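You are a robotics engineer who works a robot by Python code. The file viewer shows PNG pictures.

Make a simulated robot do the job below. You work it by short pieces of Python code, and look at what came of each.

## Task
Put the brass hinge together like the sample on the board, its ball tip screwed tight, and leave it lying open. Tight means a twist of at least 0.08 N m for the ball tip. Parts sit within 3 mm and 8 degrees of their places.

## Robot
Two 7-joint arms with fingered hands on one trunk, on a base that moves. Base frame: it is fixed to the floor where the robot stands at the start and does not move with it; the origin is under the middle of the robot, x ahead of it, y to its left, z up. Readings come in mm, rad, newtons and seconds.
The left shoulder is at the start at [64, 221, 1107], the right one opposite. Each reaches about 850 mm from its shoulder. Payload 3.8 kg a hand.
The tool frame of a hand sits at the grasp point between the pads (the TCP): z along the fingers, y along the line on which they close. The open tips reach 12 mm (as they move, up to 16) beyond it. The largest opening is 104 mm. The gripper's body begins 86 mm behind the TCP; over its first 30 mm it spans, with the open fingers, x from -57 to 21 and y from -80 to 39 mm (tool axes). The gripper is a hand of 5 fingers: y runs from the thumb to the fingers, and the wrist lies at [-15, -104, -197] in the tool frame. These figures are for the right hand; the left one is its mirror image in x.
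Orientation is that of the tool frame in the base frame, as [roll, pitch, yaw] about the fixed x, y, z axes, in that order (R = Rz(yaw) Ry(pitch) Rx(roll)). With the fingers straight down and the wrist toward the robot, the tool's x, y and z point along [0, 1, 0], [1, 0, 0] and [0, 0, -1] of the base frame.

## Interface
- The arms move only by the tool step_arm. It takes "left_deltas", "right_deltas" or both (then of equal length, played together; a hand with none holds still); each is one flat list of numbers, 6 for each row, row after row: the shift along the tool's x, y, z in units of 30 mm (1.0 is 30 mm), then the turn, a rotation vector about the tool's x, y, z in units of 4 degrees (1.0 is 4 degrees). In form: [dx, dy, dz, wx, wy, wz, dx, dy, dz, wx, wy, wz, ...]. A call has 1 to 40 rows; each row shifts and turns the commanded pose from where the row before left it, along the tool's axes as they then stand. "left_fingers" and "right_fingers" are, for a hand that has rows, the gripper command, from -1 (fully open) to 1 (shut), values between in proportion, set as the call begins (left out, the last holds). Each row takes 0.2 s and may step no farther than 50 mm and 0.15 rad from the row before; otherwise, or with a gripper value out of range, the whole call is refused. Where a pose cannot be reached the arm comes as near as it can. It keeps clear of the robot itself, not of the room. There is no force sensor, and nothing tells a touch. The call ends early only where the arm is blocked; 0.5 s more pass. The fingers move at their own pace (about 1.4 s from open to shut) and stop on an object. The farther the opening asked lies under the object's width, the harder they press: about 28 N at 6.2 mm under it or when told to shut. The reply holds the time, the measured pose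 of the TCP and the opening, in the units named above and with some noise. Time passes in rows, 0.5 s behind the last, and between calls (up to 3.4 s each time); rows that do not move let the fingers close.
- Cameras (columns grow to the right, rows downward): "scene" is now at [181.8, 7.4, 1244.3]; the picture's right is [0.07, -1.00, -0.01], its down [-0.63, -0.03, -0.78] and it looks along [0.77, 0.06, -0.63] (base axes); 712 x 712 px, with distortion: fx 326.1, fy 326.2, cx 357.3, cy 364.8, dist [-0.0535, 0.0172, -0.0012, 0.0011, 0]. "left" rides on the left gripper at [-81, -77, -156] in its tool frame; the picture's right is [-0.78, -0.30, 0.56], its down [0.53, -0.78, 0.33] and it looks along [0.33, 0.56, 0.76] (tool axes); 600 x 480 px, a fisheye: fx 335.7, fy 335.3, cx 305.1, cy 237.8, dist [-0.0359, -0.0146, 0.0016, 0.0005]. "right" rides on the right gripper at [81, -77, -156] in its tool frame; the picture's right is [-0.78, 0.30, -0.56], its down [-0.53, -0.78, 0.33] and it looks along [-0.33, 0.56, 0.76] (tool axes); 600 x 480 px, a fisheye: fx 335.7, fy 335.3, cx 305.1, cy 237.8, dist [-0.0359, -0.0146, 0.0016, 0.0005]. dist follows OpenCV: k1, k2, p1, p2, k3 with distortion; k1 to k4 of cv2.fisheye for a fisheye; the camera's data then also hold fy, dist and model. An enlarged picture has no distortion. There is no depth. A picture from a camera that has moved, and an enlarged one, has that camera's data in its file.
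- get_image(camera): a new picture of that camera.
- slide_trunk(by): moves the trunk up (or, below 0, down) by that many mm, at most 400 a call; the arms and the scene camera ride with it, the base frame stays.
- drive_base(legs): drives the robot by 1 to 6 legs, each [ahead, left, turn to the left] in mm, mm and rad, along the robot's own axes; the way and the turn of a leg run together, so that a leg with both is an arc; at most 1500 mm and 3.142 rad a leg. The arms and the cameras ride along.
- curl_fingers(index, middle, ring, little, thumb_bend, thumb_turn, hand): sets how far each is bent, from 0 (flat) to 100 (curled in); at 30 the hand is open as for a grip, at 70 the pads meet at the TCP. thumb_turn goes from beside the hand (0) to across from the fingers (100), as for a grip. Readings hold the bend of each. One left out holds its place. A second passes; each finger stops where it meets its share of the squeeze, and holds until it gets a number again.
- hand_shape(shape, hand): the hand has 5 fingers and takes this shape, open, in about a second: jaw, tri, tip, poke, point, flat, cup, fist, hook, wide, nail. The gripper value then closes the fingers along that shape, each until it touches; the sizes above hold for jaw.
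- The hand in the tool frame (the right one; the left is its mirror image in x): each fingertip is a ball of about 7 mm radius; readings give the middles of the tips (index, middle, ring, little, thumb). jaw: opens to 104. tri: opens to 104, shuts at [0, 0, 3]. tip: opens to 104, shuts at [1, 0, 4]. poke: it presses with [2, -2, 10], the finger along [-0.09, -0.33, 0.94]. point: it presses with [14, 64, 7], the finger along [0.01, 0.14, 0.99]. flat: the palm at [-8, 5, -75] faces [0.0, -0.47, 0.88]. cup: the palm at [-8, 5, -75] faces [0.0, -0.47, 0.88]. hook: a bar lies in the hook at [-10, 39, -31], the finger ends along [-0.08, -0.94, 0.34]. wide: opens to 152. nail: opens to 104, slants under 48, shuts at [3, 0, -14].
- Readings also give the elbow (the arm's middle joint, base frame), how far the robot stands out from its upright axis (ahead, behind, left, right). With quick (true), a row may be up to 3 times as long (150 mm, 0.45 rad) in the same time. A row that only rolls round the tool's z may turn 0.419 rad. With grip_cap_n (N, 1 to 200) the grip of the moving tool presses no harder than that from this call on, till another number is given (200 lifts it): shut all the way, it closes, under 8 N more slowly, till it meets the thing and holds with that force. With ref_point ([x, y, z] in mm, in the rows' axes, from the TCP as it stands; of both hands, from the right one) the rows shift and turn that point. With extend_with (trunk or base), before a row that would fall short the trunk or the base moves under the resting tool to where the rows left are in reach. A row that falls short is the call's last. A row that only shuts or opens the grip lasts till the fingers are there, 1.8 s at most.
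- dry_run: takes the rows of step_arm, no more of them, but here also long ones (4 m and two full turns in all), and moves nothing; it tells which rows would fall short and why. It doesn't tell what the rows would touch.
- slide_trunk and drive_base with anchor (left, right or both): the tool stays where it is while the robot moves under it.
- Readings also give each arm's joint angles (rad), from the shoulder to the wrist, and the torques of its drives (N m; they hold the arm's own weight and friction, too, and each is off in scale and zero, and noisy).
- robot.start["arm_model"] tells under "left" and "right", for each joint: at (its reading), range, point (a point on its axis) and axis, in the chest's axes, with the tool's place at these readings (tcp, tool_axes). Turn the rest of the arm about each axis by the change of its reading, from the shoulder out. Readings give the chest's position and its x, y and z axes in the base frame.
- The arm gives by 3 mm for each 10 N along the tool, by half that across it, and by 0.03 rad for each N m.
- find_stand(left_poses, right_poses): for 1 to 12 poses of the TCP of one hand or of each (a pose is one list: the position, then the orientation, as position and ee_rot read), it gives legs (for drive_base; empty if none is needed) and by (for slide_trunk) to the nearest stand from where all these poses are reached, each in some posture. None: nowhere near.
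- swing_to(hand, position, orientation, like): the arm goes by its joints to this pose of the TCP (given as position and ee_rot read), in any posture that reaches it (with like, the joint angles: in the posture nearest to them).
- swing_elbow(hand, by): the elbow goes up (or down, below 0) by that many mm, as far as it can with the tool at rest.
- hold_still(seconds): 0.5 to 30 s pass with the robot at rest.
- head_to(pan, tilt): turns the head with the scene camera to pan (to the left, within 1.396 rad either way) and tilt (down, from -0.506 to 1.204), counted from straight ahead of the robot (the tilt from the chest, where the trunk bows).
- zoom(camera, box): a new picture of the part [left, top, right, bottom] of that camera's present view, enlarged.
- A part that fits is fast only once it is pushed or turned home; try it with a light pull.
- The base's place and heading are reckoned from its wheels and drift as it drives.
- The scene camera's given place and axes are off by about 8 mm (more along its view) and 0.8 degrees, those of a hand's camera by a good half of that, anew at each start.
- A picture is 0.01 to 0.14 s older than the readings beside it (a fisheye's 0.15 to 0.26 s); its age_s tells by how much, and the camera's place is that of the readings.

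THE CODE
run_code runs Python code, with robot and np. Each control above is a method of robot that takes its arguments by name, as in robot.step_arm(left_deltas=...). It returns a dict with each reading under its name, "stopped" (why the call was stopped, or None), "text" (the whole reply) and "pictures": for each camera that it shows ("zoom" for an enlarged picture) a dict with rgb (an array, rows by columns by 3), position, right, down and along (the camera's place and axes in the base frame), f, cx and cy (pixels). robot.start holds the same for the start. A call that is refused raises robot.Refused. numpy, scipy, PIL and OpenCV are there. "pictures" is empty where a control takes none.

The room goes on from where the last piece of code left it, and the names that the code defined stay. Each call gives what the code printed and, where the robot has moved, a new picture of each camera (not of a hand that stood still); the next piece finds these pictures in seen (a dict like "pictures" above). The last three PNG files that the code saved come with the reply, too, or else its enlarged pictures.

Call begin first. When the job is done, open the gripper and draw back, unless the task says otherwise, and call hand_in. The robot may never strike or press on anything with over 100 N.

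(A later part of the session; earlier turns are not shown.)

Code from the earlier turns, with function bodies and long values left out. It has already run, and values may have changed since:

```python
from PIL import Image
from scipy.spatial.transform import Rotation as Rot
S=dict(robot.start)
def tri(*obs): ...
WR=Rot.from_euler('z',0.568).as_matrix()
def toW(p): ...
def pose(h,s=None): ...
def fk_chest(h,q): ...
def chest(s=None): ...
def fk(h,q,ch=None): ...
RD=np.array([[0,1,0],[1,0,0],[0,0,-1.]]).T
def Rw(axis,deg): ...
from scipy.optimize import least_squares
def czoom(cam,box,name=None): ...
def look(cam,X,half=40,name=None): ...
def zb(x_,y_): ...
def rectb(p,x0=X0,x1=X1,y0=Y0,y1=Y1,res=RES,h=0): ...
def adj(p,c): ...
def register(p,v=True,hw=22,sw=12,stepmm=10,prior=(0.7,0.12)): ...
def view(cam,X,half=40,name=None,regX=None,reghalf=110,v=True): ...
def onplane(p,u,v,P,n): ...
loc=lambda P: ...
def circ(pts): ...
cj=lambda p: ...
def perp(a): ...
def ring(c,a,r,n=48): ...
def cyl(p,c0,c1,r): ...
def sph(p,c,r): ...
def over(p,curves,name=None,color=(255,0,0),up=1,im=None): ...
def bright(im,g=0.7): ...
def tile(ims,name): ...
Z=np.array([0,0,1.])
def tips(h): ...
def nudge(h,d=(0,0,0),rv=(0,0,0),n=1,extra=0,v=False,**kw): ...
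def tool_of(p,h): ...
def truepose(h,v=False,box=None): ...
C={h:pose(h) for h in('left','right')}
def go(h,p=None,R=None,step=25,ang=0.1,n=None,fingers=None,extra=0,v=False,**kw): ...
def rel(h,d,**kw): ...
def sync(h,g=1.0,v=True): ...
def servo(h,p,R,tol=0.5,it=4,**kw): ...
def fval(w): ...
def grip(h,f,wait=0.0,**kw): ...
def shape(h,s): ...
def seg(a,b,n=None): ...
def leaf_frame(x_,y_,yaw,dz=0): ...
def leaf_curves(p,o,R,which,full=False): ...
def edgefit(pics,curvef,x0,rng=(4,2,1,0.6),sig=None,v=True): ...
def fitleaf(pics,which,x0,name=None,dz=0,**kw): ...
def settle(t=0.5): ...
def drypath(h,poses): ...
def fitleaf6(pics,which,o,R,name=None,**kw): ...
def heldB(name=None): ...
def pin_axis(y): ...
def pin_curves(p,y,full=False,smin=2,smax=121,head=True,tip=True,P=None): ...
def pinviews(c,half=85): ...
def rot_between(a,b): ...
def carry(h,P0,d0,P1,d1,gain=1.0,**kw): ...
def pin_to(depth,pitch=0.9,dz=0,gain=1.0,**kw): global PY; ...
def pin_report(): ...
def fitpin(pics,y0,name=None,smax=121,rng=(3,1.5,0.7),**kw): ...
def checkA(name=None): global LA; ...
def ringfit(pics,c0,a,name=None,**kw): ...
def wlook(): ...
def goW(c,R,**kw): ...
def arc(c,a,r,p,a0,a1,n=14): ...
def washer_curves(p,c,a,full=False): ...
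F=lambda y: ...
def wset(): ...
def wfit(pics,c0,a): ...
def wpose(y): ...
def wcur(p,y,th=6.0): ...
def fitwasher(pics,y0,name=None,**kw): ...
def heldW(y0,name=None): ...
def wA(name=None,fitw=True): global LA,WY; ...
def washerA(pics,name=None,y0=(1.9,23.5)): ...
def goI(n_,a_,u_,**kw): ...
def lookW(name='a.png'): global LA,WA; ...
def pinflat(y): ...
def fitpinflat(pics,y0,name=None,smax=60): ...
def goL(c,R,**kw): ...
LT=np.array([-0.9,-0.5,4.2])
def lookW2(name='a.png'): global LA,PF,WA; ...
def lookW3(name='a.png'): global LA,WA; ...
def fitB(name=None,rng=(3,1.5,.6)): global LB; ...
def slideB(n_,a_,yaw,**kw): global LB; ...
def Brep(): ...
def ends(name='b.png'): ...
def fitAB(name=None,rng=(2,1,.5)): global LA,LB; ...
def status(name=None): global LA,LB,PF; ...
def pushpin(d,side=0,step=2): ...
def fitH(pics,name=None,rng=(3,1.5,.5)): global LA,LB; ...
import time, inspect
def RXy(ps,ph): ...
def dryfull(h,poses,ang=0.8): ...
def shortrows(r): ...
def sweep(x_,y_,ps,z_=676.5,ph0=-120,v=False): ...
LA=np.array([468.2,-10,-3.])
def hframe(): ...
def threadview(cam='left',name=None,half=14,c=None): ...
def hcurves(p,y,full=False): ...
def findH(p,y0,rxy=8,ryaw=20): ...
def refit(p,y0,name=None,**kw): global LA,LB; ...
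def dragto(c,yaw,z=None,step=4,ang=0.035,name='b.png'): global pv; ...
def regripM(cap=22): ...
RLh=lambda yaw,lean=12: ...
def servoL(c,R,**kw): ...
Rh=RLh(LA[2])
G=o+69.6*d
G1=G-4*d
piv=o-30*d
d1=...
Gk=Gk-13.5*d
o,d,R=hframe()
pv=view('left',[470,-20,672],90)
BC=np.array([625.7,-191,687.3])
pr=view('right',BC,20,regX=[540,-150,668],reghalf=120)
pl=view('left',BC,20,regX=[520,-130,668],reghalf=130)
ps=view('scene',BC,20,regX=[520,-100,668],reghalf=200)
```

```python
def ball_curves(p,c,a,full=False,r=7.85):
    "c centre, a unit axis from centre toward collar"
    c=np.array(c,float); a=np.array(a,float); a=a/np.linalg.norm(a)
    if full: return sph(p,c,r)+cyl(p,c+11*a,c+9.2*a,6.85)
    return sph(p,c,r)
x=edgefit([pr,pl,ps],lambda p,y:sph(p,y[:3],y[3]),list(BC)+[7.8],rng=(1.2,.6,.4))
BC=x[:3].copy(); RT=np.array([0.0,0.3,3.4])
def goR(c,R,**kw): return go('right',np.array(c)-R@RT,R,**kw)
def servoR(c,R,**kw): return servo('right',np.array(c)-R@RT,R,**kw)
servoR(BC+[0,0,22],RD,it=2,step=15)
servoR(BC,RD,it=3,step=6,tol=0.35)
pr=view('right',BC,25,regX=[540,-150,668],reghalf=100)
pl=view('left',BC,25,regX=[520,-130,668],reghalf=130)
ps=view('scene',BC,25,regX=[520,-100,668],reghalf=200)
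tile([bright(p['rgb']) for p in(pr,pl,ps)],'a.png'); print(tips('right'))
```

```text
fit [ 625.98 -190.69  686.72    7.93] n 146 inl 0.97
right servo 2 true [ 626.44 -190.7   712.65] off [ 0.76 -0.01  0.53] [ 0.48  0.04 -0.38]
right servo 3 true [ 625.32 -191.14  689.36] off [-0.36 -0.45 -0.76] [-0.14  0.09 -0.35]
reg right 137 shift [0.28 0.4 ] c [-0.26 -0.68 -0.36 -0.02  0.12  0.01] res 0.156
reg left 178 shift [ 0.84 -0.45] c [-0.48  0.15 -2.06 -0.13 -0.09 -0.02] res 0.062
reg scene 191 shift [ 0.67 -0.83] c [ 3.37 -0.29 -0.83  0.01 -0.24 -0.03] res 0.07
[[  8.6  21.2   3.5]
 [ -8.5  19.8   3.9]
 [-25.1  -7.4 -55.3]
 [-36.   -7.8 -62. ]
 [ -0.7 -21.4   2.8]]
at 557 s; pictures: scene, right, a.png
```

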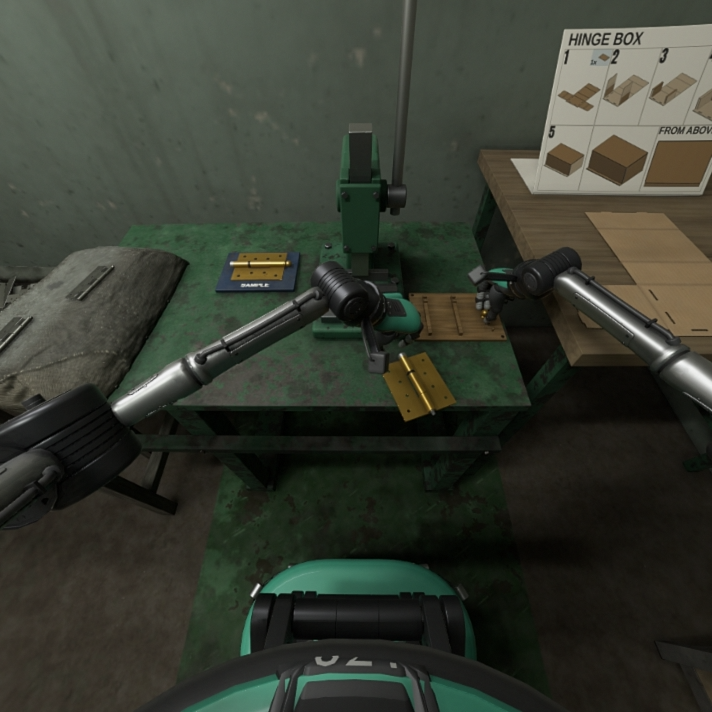

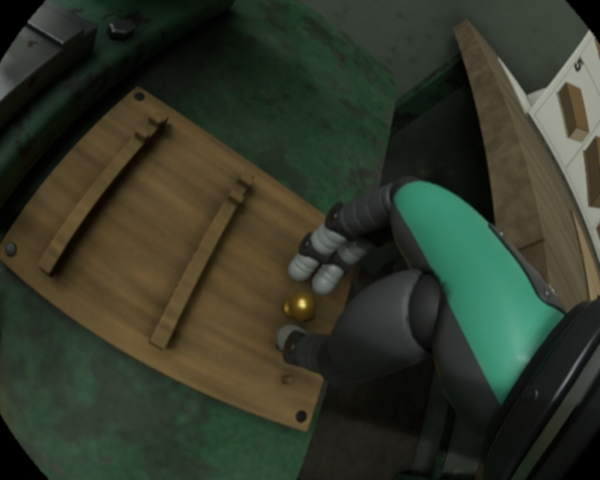

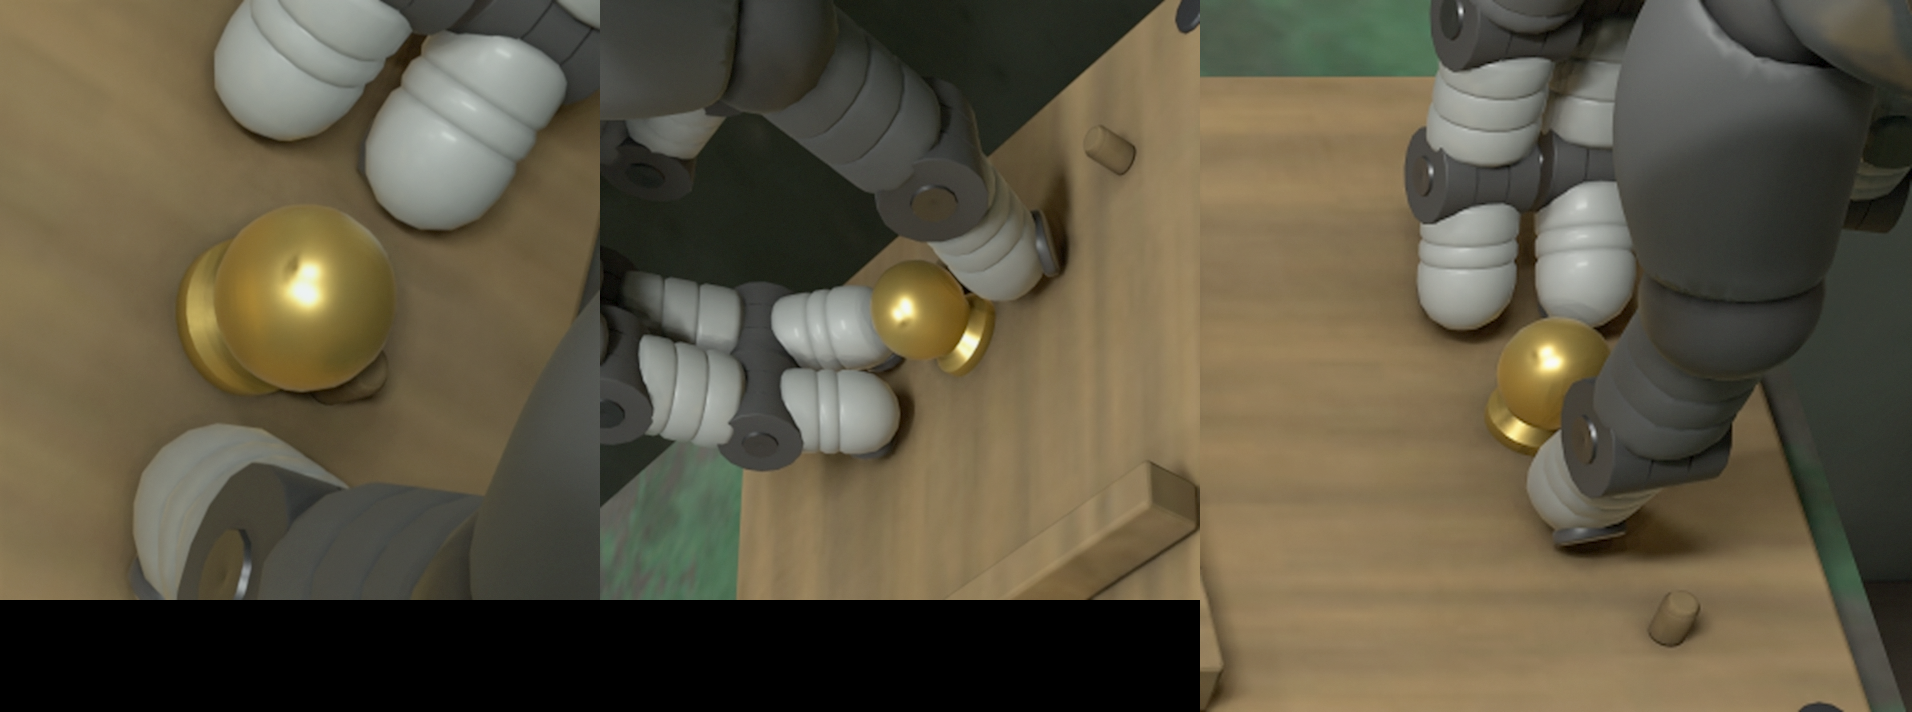

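```python
I,e1=tri((pr,287,68),(pl,255,411),(ps,265,280)); M,e2=tri((pr,437,158),(ps,384,280)); T,e3=tri((pl,402,257),(ps,377,484),(pr,212,500))
print(np.round(I-BC,2),e1,np.round(M-BC,2),e2,np.round(T-BC,2),e3)
tp,tR=tool_of(pr,'right'); print(np.round([tR.T@(q-tp) for q in(I,M,T,BC)],2))
tile([over(p,sum([sph(p,q,7) for q in(I,M,T)],[])+sph(p,BC,7.93)) for p in(pr,pl,ps)],'b.png')
```

```text
[19.1   9.13 -0.56] [0.447 0.41  0.136] [18.98 -8.37 -0.08] [0.135 0.135] [-19.06   0.37  -2.51] [0.333 0.218 0.452]
[[  9.67  19.64   3.21]
 [ -7.83  19.63   2.77]
 [  0.69 -18.46   5.23]
 [  0.43   0.6    2.7 ]]
at 557 s; pictures: b.png
```

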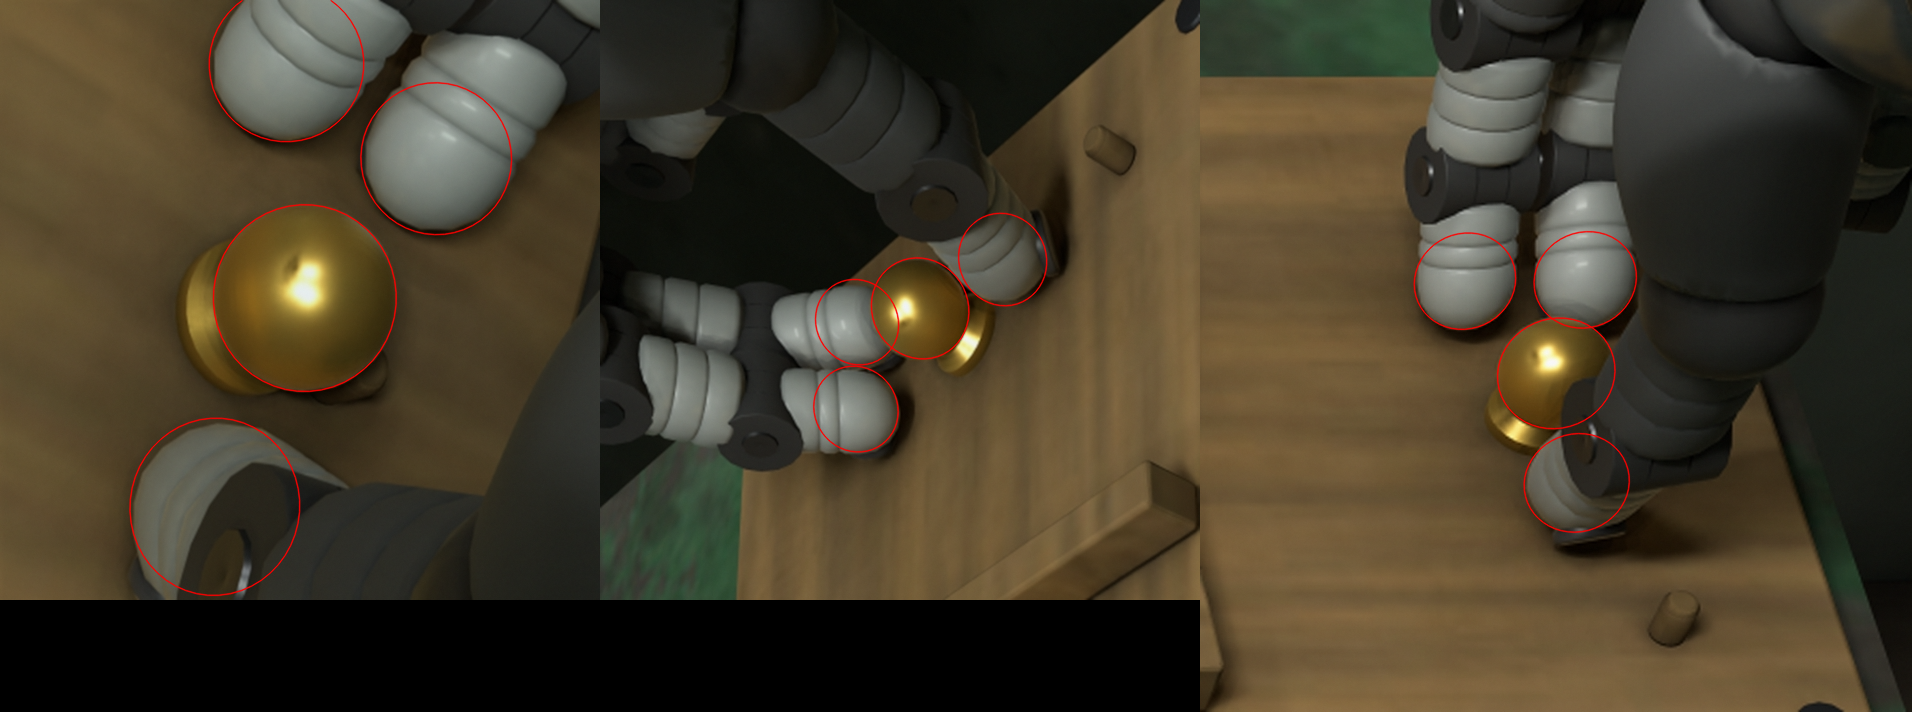

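```python
RT=np.array([0.85,1.9,3.9])
servoR(BC,RD,it=3,step=6,tol=0.3)
grip('right',fval(16),grip_cap_n=5); settle()
grip('right',1,wait=1.0,grip_cap_n=5)
pr=view('right',BC,20,regX=[540,-150,668],reghalf=100)
pl=view('left',BC,20,regX=[520,-130,668],reghalf=130)
ps=view('scene',BC,20,regX=[520,-100,668],reghalf=200)
tile([over(p,ball_curves(p,BC,-Z,True,7.93)) for p in(pr,pl,ps)],'a.png'); print(tool_of(pr,'right')[0])
```

```text
right servo 3 true [ 624.56 -191.4   689.85] off [ 0.48  0.14 -0.77] [-0.09  0.19 -0.36]
right width 15.9 [64.0, 64.0, 95.0, 96.0, 64.0, 100.0] [[9.5, 15.2, 4.2], [-8.8, 15.1, 4.3], [-0.2, -15.8, 2.9]]
right width 9.6 [67.0, 68.0, 100.0, 100.0, 66.0, 100.0] [[9.2, 11.1, 4.3], [-8.7, 10.6, 3.1], [-1.1, -13.1, 2.6]]
reg right 138 shift [-0.87 -0.48] c [ 0.24  0.06 -0.62 -0.18  0.12  0.01] res 0.128
reg left 178 shift [ 0.87 -0.44] c [-0.41  0.09 -1.94 -0.14 -0.1  -0.02] res 0.057
reg scene 191 shift [ 0.57 -0.79] c [ 3.25 -0.18 -0.83  0.02 -0.23 -0.02] res 0.061
[ 624.516 -191.344  689.816]
at 564 s; pictures: scene, right, a.png
```

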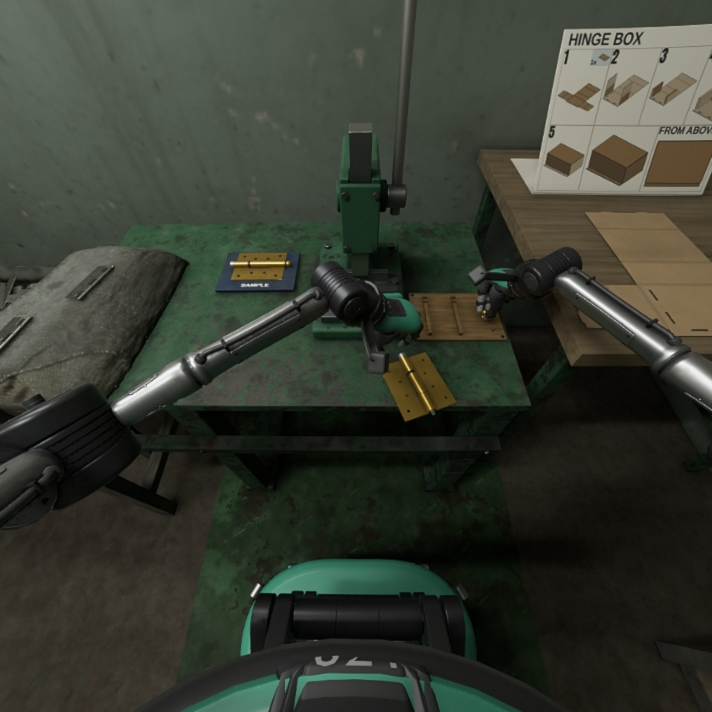

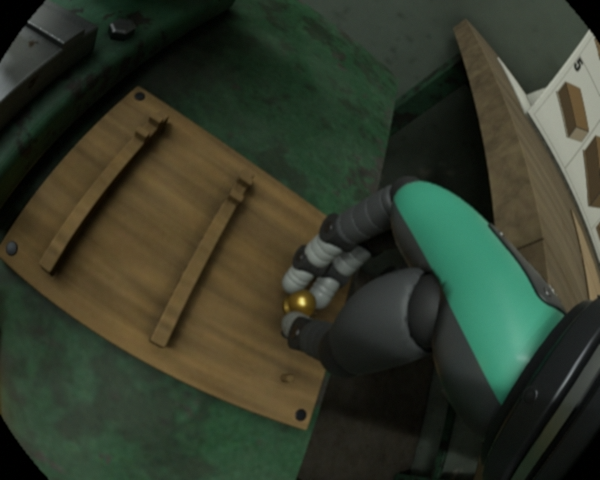

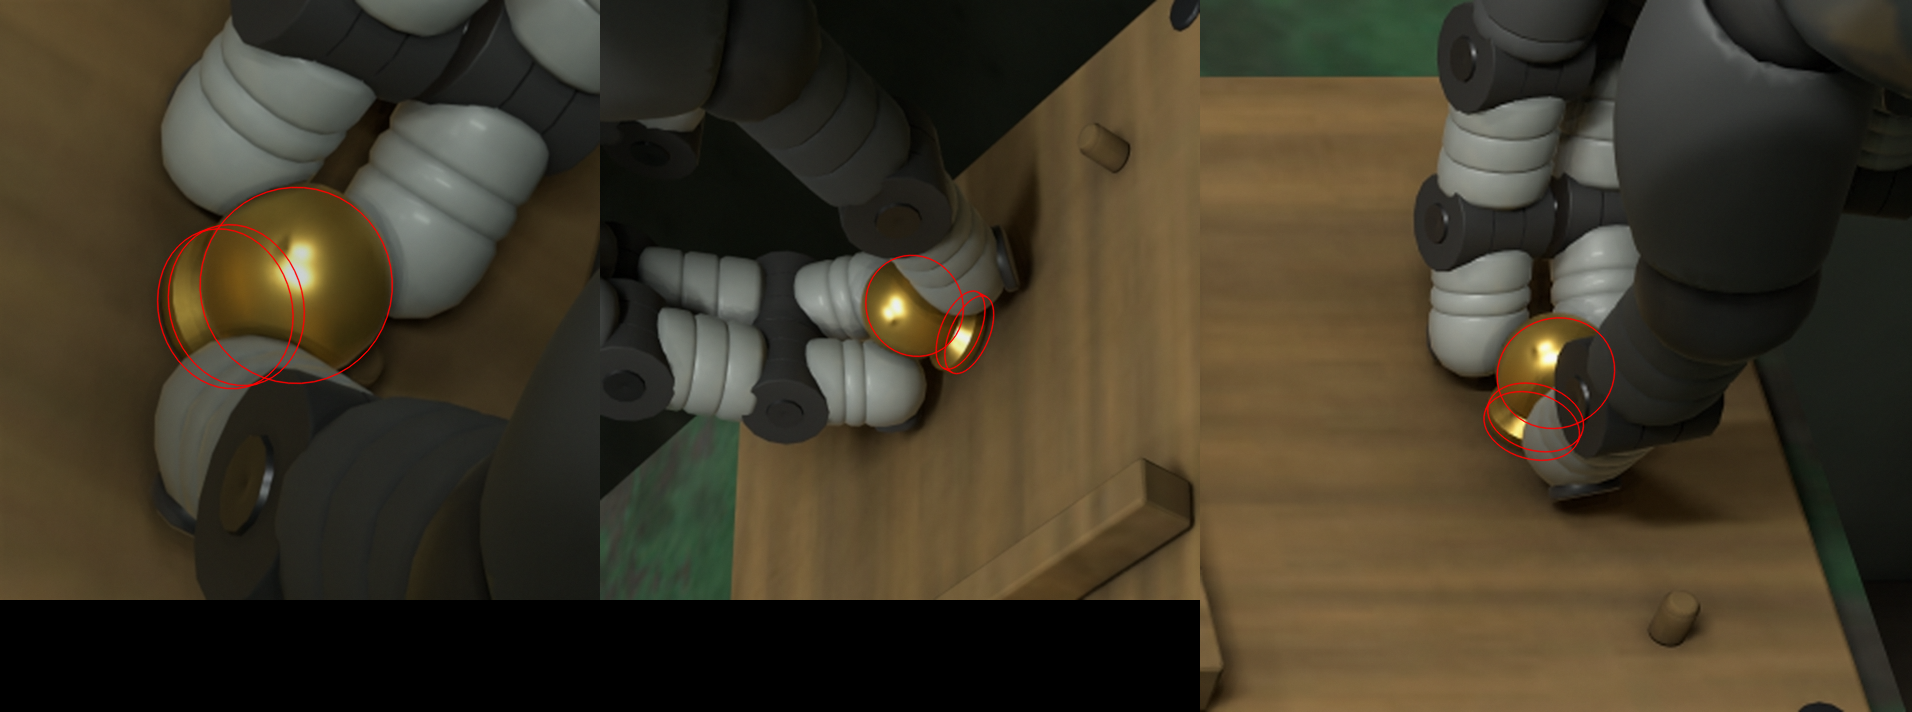

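```python
def toolpic(h,X,half):
    "enlarged picture of the hand's own camera, in tool coordinates"
    p,R=pose(h); q=look(h,p+R@np.array(X),half); tp,tR=tool_of(q,h); o=dict(q)
    o['position']=tR.T@(q['position']-tp)
    for k in('right','down','along'): o[k]=tR.T@q[k]
    return o
rel('right',[0,0,8],step=3); settle()
t1=toolpic('right',RT+[0,0,3],16); settle(3); t2=toolpic('right',RT+[0,0,3],16)
grip('right',1,wait=2.0,grip_cap_n=9); t3=toolpic('right',RT+[0,0,3],16)
tile([over(p,ball_curves(p,RT+[0,0,-0.7],Z,True,7.93),im=bright(p['rgb'])) for p in(t1,t2,t3)],'a.png')
B1=BC+[0,0,8]
pl=view('left',B1,20,regX=[520,-130,668],reghalf=130)
ps=view('scene',B1,20,regX=[520,-100,668],reghalf=200)
tile([bright(p['rgb']) for p in(pl,ps)],'b.png')
```

```text
right width 7.5 [66.0, 68.0, 100.0, 100.0, 67.0, 100.0] [[8.8, 9.9, 4.0], [-8.2, 9.5, 4.1], [-0.3, -12.2, 2.9]]
reg left 177 shift [ 0.87 -0.46] c [-0.22  0.09 -1.97 -0.14 -0.13 -0.04] res 0.055
reg scene 191 shift [ 0.59 -0.81] c [ 3.   -0.17 -0.73  0.02 -0.2  -0.02] res 0.06
at 571 s; pictures: scene, right, a.png, b.png
```

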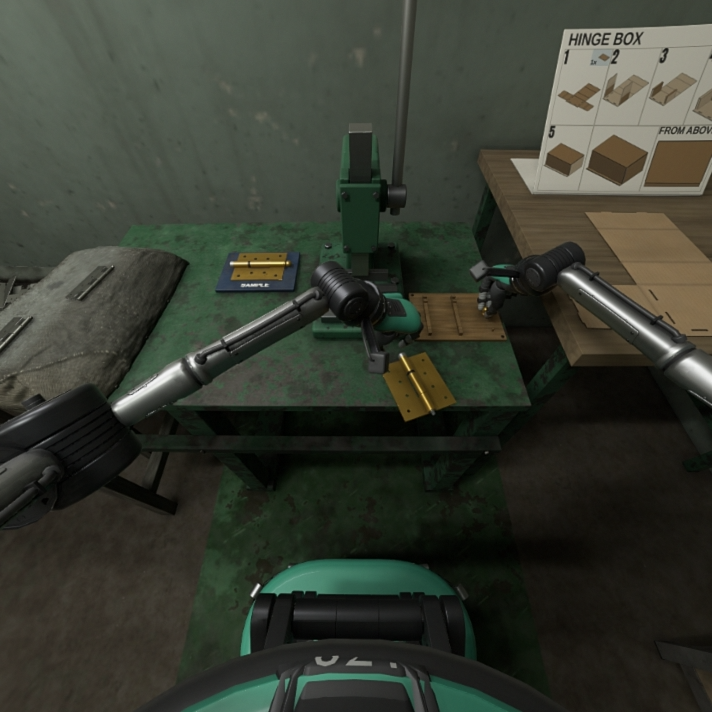

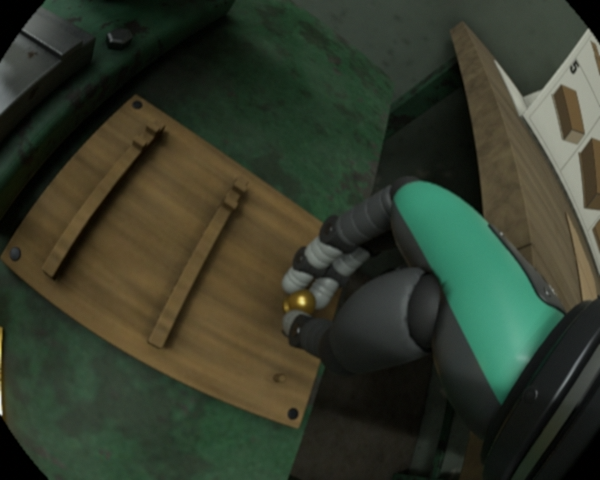

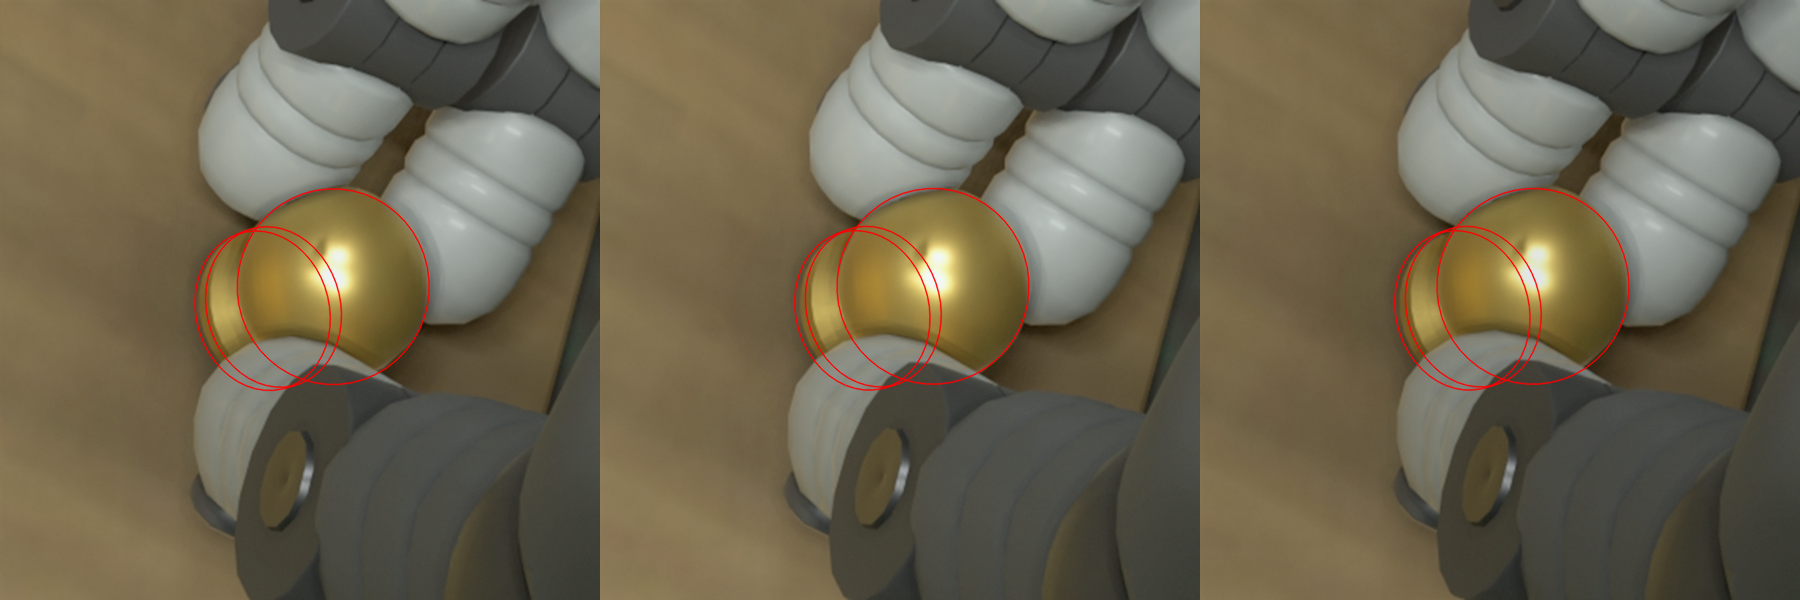

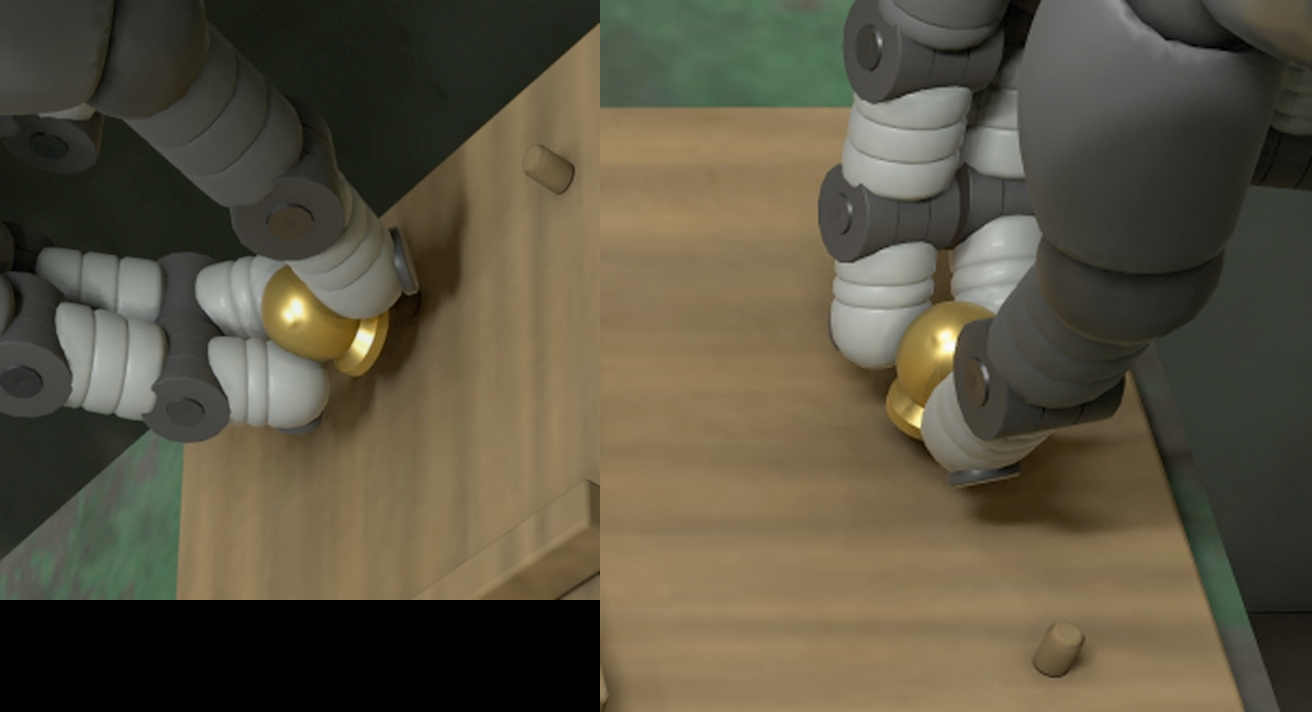

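```python
o,d,R=hframe(); PS=LA[2]+90; FACE=o-62.1*d; print(PS,FACE,d)
PRE=FACE-45*d
path=[((626,-191,760),RD),((540,-150,770),Rw('z',20)@RD),((470,-130,770),Rw('z',PS)@Rw('y',-15)@Rw('z',60)@RD),((420,-110,760),Rw('z',PS)@Rw('y',-45)@Rw('z',90)@RD),((375,-80,725),Rw('z',PS)@Rw('y',-75)@Rw('z',90)@RD),(PRE+[0,0,10],RXy(PS,-90))]
for phs in([-120,-150,-180,-200,-220,-240,-260],[-60,-30,0,30,60,90,120]):
    for P in(PRE,FACE-18*d):
        r,idx=dryfull('right',path+[(P,RXy(PS,ph)) for ph in phs]); print(idx,r['text'].split('\n')[0][:200])
```

```text
20.444054489504325 [394.699 -47.724 676.495] [0.937 0.349 0.   ]
[1, 2, 4, 5, 6, 7, 8, 9, 10, 11, 12, 13, 14] right hand would fall short: row 7, 8, 9, 10, 11, 12, 13, 14 (row 7: joint 7 at its end (1 is at the shoulder); short by 41.0 mm and 0.244 rad; the last pose is in reach with the trunk moved by -150.0
[1, 2, 4, 5, 6, 7, 8, 9, 10, 11, 12, 13, 14] right hand would fall short: row 7, 8, 9, 10, 11, 12, 13, 14 (row 7: joint 7 at its end (1 is at the shoulder); short by 41.0 mm and 0.244 rad; the last pose is in reach with the trunk moved by -100.0
[1, 2, 4, 5, 6, 7, 8, 9, 10, 11, 12, 13, 14] right hand would fall short: row 7, 8, 9, 11, 12, 13, 14 (row 7: joint 7 at its end (1 is at the shoulder); short by 41.0 mm and 0.244 rad; the last pose is in reach with the trunk moved by -100.0 mm;
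[1, 2, 4, 5, 6, 7, 8, 9, 10, 11, 12, 13, 14] right hand would fall short: row 7, 8, 9, 11, 12, 13, 14 (row 7: joint 7 at its end (1 is at the shoulder); short by 41.0 mm and 0.244 rad; the last pose is in reach with the trunk moved by -50.0 mm;
at 571 s; pictures: scene
```

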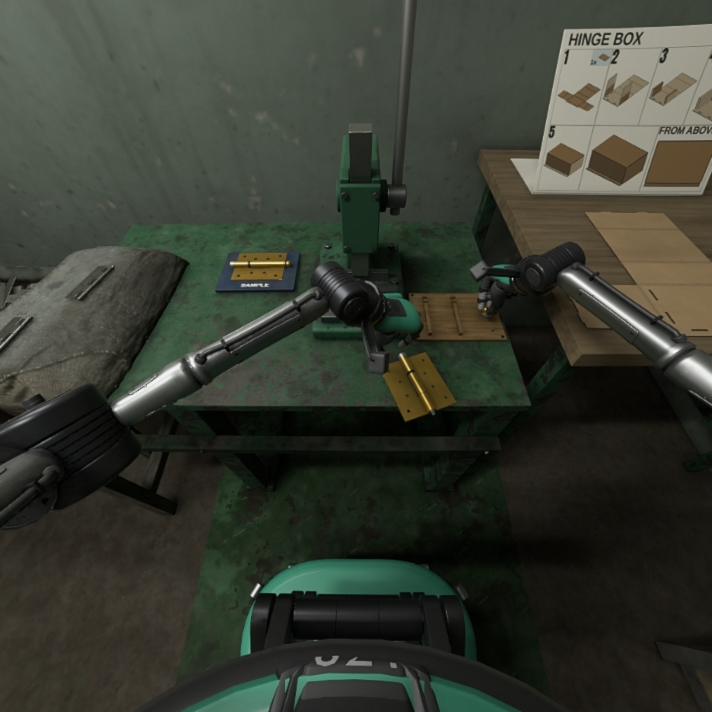

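```python
RNG=np.array(robot.start['arm_model']['right']['range'])
def fkW(h,q):
    p,R,pts,ax=fk(h,q); return toW(p),WR.T@R,np.array([toW(x) for x in pts])
def ik(h,p,R,q0,w=0.02,qref=None):
    qref=q0 if qref is None else qref
    def f(q):
        a,B,_=fkW(h,q); return np.r_[(a-p)/100,Rot.from_matrix(B@R.T).as_rotvec()*2,w*(q-qref)]
    s=least_squares(f,np.clip(q0,RNG[:,0]+1e-3,RNG[:,1]-1e-3),bounds=(RNG[:,0],RNG[:,1])); return s.x,np.linalg.norm(f(s.x)[:6])
print(S['right_joint angles'],np.round(toW(S['right_elbow'])),np.round(toW(S['chest position'])))
P=FACE-20*d; rs=np.random.RandomState(0)
for ph in(-240,-180,-120,-60,0,60):
    sols=[]
    for k in range(14):
        q0=np.array([-0.3,0.45,-0.2,2.0,rs.uniform(-2.8,2.8),rs.uniform(-1.5,1.5),rs.uniform(-3,3)])
        q,e=ik('right',P,RXy(PS,ph),q0,w=np.array([0,.05,0,0,0,0,0])+1e-5)
        if e<0.01 and not any(np.abs(q-s).max()<0.3 for s in sols): sols.append(q)
    for q in sols: print(ph,np.round(q,2),'elbow',np.round(fkW('right',q)[2][3]))
```

```text
[1.018, 0.677, -0.922, 1.216, 0.712, -0.89, 0.496] [ 208. -303.  940.] [ -19.   83. 1103.]
-240 [ 0.48  0.28 -0.58  1.2  -0.58 -0.07  3.  ] elbow [-147.   28.  828.]
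-240 [ 0.65  0.45 -0.95  1.2  -1.12 -0.24 -2.4 ] elbow [-141.  -22.  856.]
-240 [ 0.44  0.22 -0.47  1.2  -2.86  0.06 -1.1 ] elbow [-145.   45.  822.]
-240 [ 0.65  0.45 -0.95  1.2   2.02  0.24  0.74] elbow [-141.  -22.  856.]
-180 [ 0.74  0.45 -0.75  1.14  1.43 -0.64  2.18] elbow [-122.  -38.  873.]
-180 [ 1.6   0.45 -2.39  1.15  0.99  0.31 -2.49] elbow [ -33.  -96. 1027.]
-180 [ 0.74  0.45 -0.75  1.15 -1.71  0.64 -0.97] elbow [-122.  -38.  873.]
-180 [ 1.34  0.59 -1.87  1.14  2.86 -0.22  1.54] elbow [ -77. -103.  979.]
at 571 s; pictures: none, as the robot has not moved
```

```python
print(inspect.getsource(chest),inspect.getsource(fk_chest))
q=np.array(S['right_joint angles']); a,B,pts=fkW('right',q); print(np.round(a,1),np.round(pose('right')[0],1),np.round(pts),S['chest axes'])
```

```text
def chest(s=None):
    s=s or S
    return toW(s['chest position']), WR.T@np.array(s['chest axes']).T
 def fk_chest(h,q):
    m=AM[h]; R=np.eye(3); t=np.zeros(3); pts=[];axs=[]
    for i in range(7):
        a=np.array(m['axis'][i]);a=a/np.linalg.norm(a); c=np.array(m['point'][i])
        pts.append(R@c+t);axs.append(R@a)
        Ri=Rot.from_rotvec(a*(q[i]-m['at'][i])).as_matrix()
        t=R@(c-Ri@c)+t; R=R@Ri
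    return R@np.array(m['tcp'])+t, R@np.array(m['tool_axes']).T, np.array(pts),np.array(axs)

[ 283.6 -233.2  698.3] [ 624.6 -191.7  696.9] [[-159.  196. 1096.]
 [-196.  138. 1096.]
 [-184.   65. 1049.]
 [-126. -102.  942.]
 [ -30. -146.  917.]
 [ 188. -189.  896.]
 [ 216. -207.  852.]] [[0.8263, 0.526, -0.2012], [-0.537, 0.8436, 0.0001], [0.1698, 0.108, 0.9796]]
at 571 s; pictures: none, as the robot has not moved
```

```python
def fkW(h,q):
    p,R,pts,ax=fk(h,q); return p,R,pts
print(np.round(fkW('right',np.array(S['right_joint angles']))[0],1))
for ph in(-240,-180,-120,-60,0,60):
  for q2 in(0.3,0.7):
    sols=[]
    for k in range(8):
        q0=np.array([-0.3,q2,-0.2,2.0,rs.uniform(-2.8,2.8),rs.uniform(-1.5,1.5),rs.uniform(-3,3)])
        q,e=ik('right',P,RXy(PS,ph),q0,w=np.array([0,.05,0,0,0,0,0])+1e-5)
        if e<0.01 and abs(q[1]-q2)<.05 and abs(q[2])<1.5 and not any(np.abs(q-s).max()<0.3 for s in sols): sols.append(q)
    for q in sols: print(ph,np.round(q,2),'elbow',np.round(fkW('right',q)[2][3]))
```

```text
[ 623.6 -193.   698.3]
-240 [-0.29  0.3  -0.54  1.87  1.71  0.8   0.53] elbow [ -94. -210.  834.]
-240 [-0.29  0.3  -0.54  1.87 -1.43 -0.8  -2.61] elbow [ -94. -210.  834.]
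-240 [ 0.23  0.7  -1.2   1.87  2.09  1.32  0.72] elbow [  36. -305.  855.]
-240 [ 0.23  0.7  -1.2   1.87 -1.05 -1.32 -2.42] elbow [  36. -305.  855.]
-180 [-0.23  0.7  -0.52  2.12 -0.27 -0.56 -2.39] elbow [ -55. -315.  873.]
-180 [-0.22  0.71 -0.53  2.12  2.86  0.56  0.76] elbow [ -53. -316.  874.]
-120 [-0.32  0.3  -0.    1.89 -1.53  0.81 -0.44] elbow [ -94. -224.  839.]
-120 [-0.32  0.3  -0.    1.89  1.61 -0.81  2.7 ] elbow [ -94. -224.  839.]
-120 [-0.25  0.7  -0.29  1.89 -1.09  0.46 -0.6 ] elbow [ -56. -319.  877.]
-120 [-0.25  0.7  -0.29  1.89  2.05 -0.46  2.55] elbow [ -56. -319.  877.]
-60 [-0.14  0.3  -0.1   1.42 -0.64  1.18 -0.32] elbow [ -47. -221.  822.]
-60 [ 0.03  0.7  -0.64  1.42  0.04  1.06 -0.73] elbow [   3. -312.  860.]
0 [-0.01  0.3  -0.46  1.15  0.23  1.38 -0.01] elbow [ -15. -212.  814.]
60 [-0.09  0.3  -0.66  1.4   0.97  1.24  0.37] elbow [ -39. -207.  816.]
60 [-0.09  0.3  -0.66  1.4  -2.17 -1.24 -2.77] elbow [ -39. -207.  816.]
at 571 s; pictures: none, as the robot has not moved
```

```python
def lead(kind):
    a=[((626,-191,760),RD)]
    if kind==0: a+=[((520,-170,780),RD),((450,-150,780),Rw('z',PS)@Rw('y',-30)@RD),((400,-120,770),Rw('z',PS)@Rw('y',-60)@RD),((360,-90,740),RXy(PS,0)),(PRE+[0,0,20],RXy(PS,-45))]
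    if kind==1: a+=[((520,-170,780),Rw('z',25)@RD),((450,-150,770),Rw('z',PS)@Rw('y',-30)@Rw('z',30)@RD),((400,-120,750),Rw('z',PS)@Rw('y',-60)@Rw('z',30)@RD),((360,-90,730),RXy(PS,-30)),(PRE+[0,0,20],RXy(PS,-45))]
    if kind==2: a+=[((520,-170,780),RD),((450,-150,770),Rw('y',-30)@RD),((400,-120,750),Rw('y',-60)@RD),((360,-90,730),RXy(0,0)),(PRE+[0,0,20],RXy(PS,-45))]
    if kind==3: a+=[((500,-170,750),RD),((450,-168,730),Rw('z',30)@Rw('y',-45)@Rw('z',90)@RD),((400,-148,720),RXy(20,-90)),((360,-90,720),RXy(PS,-90)),(PRE+[0,0,20],RXy(PS,-45))]
    return a
for kind in range(4):
    for phs in([-90,-120,-140,-150,-160,-180,-200],[0,45,90,120,140,160,180]):
        r,idx=dryfull('right',lead(kind)+[(FACE-20*d,RXy(PS,ph)) for ph in phs],ang=0.5); print(kind,idx,r['text'].split('\n')[0][:150])
```

```text
0 [1, 2, 4, 6, 8, 10, 12, 14, 15, 16, 17, 18, 19] every row is in reach
0 [1, 2, 4, 6, 8, 10, 12, 14, 16, 18, 19, 20, 21] right hand would fall short: row 15, 17, 18, 19, 20, 21 (row 15: the arm would meet the robot's body; short by 0.0 mm and 0.384 rad; another posture o
1 [1, 2, 4, 6, 8, 9, 11, 13, 14, 15, 16, 17, 18] every row is in reach
1 [1, 2, 4, 6, 8, 9, 11, 13, 15, 17, 18, 19, 20] right hand would fall short: row 15, 16, 17, 18, 19, 20 (row 15: the arm would meet the robot's body; short by 0.0 mm and 0.052 rad; another posture o
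2 [1, 2, 4, 6, 8, 10, 12, 14, 15, 16, 17, 18, 19] every row is in reach
2 [1, 2, 4, 6, 8, 10, 12, 14, 16, 18, 19, 20, 21] right hand would fall short: row 17, 18, 19, 20, 21 (row 17: the arm would meet the robot's body; short by 0.0 mm and 0.314 rad; another posture of th
3 [1, 2, 7, 9, 10, 12, 14, 16, 17, 18, 19, 20, 21] right hand would fall short: row 18, 19, 20, 21 (row 18: joint 3, 7 at its end (1 is at the shoulder); short by 1.0 mm and 0.209 rad; another posture 
3 [1, 2, 7, 9, 10, 12, 14, 16, 18, 20, 21, 22, 23] right hand would fall short: row 19, 20, 21, 22, 23 (row 19: the arm would meet the robot's body; short by 0.0 mm and 0.297 rad; another posture of th
at 571 s; pictures: scene
```

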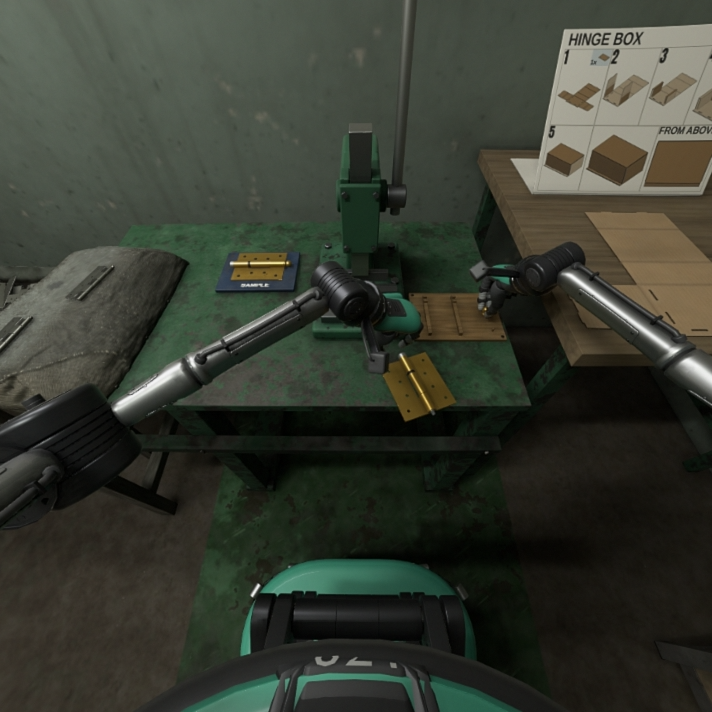

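```python
for p_,R_ in lead(1):
    go('right',p_,R_,step=15,ang=0.07); print(np.round(p_),S['right_joint angles'],S['right_width'],np.round(toW(S['right_elbow'])),S['chest position'][2])
settle()
t4=toolpic('right',RT+[0,0,3],16)
tile([over(p,ball_curves(p,RT+[0,0,-0.7],Z,True,7.93),im=bright(p['rgb'])) for p in(t3,t4)],'a.png')
```

```text
[ 626 -191  760] [1.087, 0.744, -0.911, 1.34, 0.771, -1.014, 0.501] 7.5 [ 210. -317.  963.] 1103.2
[ 520 -170  780] [0.915, 1.07, -0.855, 1.789, 1.086, -0.932, 0.175] 7.4 [ 138. -380.  987.] 1103.2
[ 450 -150  770] [0.241, 1.382, -0.564, 2.037, 1.957, -0.115, -1.129] 6.8 [  48. -419. 1026.] 1103.5
[ 400 -120  750] [-0.349, 0.36, 0.154, 1.951, 2.22, -0.696, -2.313] 7.2 [ -95. -242.  849.] 1103.7
[360 -90 730] [-0.222, 0.021, 0.215, 1.517, 2.471, -1.367, -2.927] 7.2 [ -73. -150.  815.] 1103.8
OFF right [-0.7  7.2 -6.7] [-3.6 -0.9  0.1]
["right hand out of reach, approached as far as the arm can: row 4 (row 4: the arm would meet the robot's body; short by 11.0 mm and 0.07 rad)"]
[353. -63. 696.] [-0.173, -0.099, 0.325, 1.466, 2.21, -1.484, -3.025] 7.2 [ -63. -117.  812.] 1103.7
at 582 s; pictures: scene, right, a.png
```

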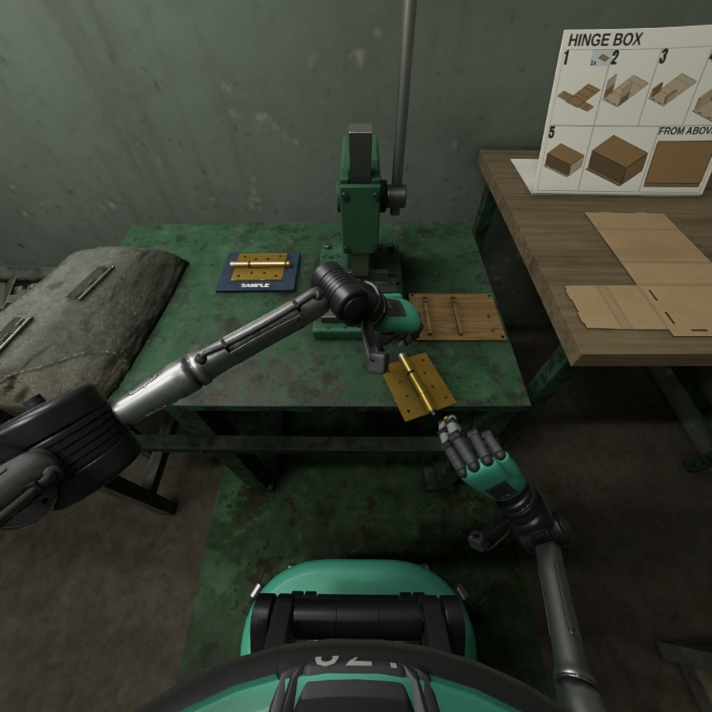

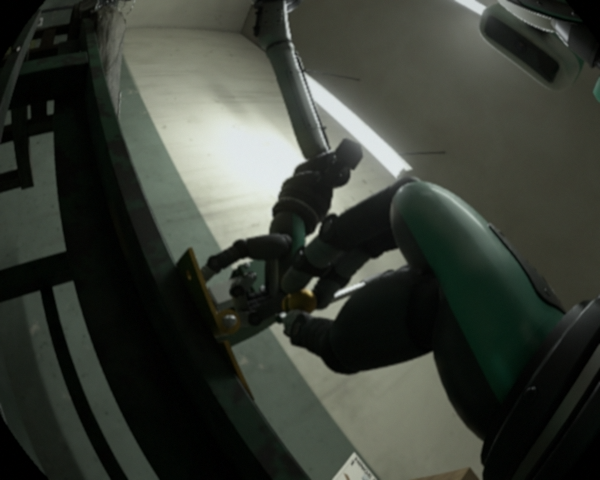

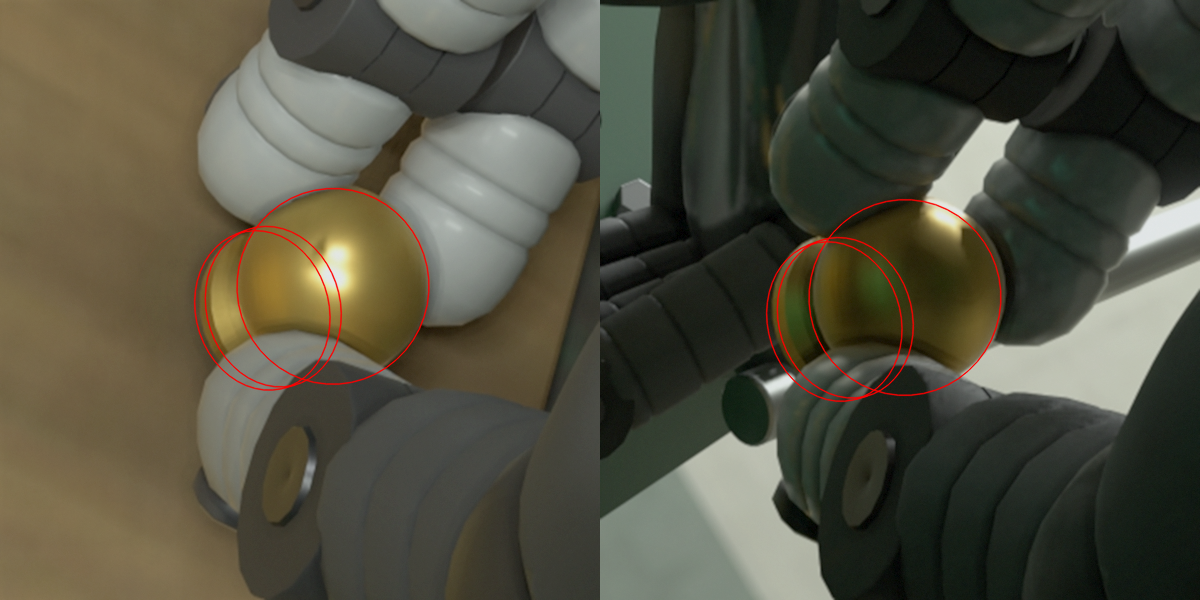

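```python
C['right']=pose('right')
go('right',(360,-90,735),RXy(PS,-30),step=15,ang=0.07); print(S['right_joint angles'])
RP=lambda pit,rol=30:Rw('z',PS)@Rw('y',-pit)@Rw('z',rol)@RD
for p_,pit in[((385,-110,765),65),((390,-115,770),52),((392,-115,770),42)]:
    go('right',p_,RP(pit),step=15,ang=0.07); print(pit,S['right_joint angles'],S['right_width'],np.round(toW(S['right_elbow'])))
HP=np.array([[x,y,z] for x in(-58,24) for y in(-68,65) for z in(-129,-60,-15)]+[[0,0,15],[81,-77,-156],[101,-97,-156],[-15,-104,-197]])
def simswing(q0,q1):
    out=[]
    for t in np.linspace(0,1,11):
        p,R,pts=fkW('right',q0+(q1-q0)*t); X=p+HP@R.T
        print(round(t,1),np.round(p),'hand x max %.0f y %.0f..%.0f zmin %.0f'%(X[:,0].max(),X[:,1].min(),X[:,1].max(),X[:,2].min()),'elbow',np.round(pts[3]))
q0=np.array(S['right_joint angles']); goal=(np.array([380,-110,770.]),RP(62))
q1,e=ik('right',*goal,np.array([-0.3,0.6,0,2.0,-0.6,0.6,0.5]),w=np.array([0,.05,0,0,0,0,0])+1e-5); print(np.round(q1,2),e); simswing(q0,q1)
```

```text
[-0.223, -0.035, 0.267, 1.559, 2.396, -1.375, -2.862]
65 [-0.377, 0.215, 0.211, 1.991, 2.168, -0.805, -2.344] 7.3 [-112. -206.  843.]
52 [-0.414, 0.49, 0.157, 2.126, 2.0, -0.541, -1.951] 7.3 [-105. -279.  872.]
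42 [-0.424, 0.857, 0.072, 2.199, 1.819, -0.279, -1.504] 6.8 [ -69. -361.  923.]
[-0.47  0.6   0.05  2.05 -0.46  0.53  0.48] 2.6293672115614243e-11
0.0 [ 393. -116.  770.] hand x max 449 y -245..-58 zmin 734 elbow [ -67. -359.  924.]
0.1 [ 405. -138.  761.] hand x max 460 y -246..-79 zmin 725 elbow [ -71. -354.  920.]
0.2 [ 415. -157.  759.] hand x max 468 y -253..-99 zmin 721 elbow [ -75. -349.  916.]
0.3 [ 423. -171.  762.] hand x max 471 y -261..-115 zmin 721 elbow [ -79. -344.  912.]
0.4 [ 428. -180.  769.] hand x max 471 y -266..-124 zmin 724 elbow [ -83. -338.  908.]
0.5 [ 430. -183.  778.] hand x max 467 y -268..-127 zmin 729 elbow [ -87. -333.  905.]
0.6 [ 428. -178.  785.] hand x max 460 y -265..-124 zmin 733 elbow [ -91. -327.  901.]
0.7 [ 422. -167.  790.] hand x max 450 y -261..-113 zmin 735 elbow [ -95. -321.  898.]
0.8 [ 412. -151.  791.] hand x max 439 y -254..-97 zmin 734 elbow [ -98. -315.  895.]
0.9 [ 398. -131.  784.] hand x max 426 y -246..-78 zmin 727 elbow [-102. -309.  892.]
1.0 [ 380. -110.  770.] hand x max 411 y -245..-57 zmin 714 elbow [-106. -303.  889.]
at 587 s; pictures: scene, right
```

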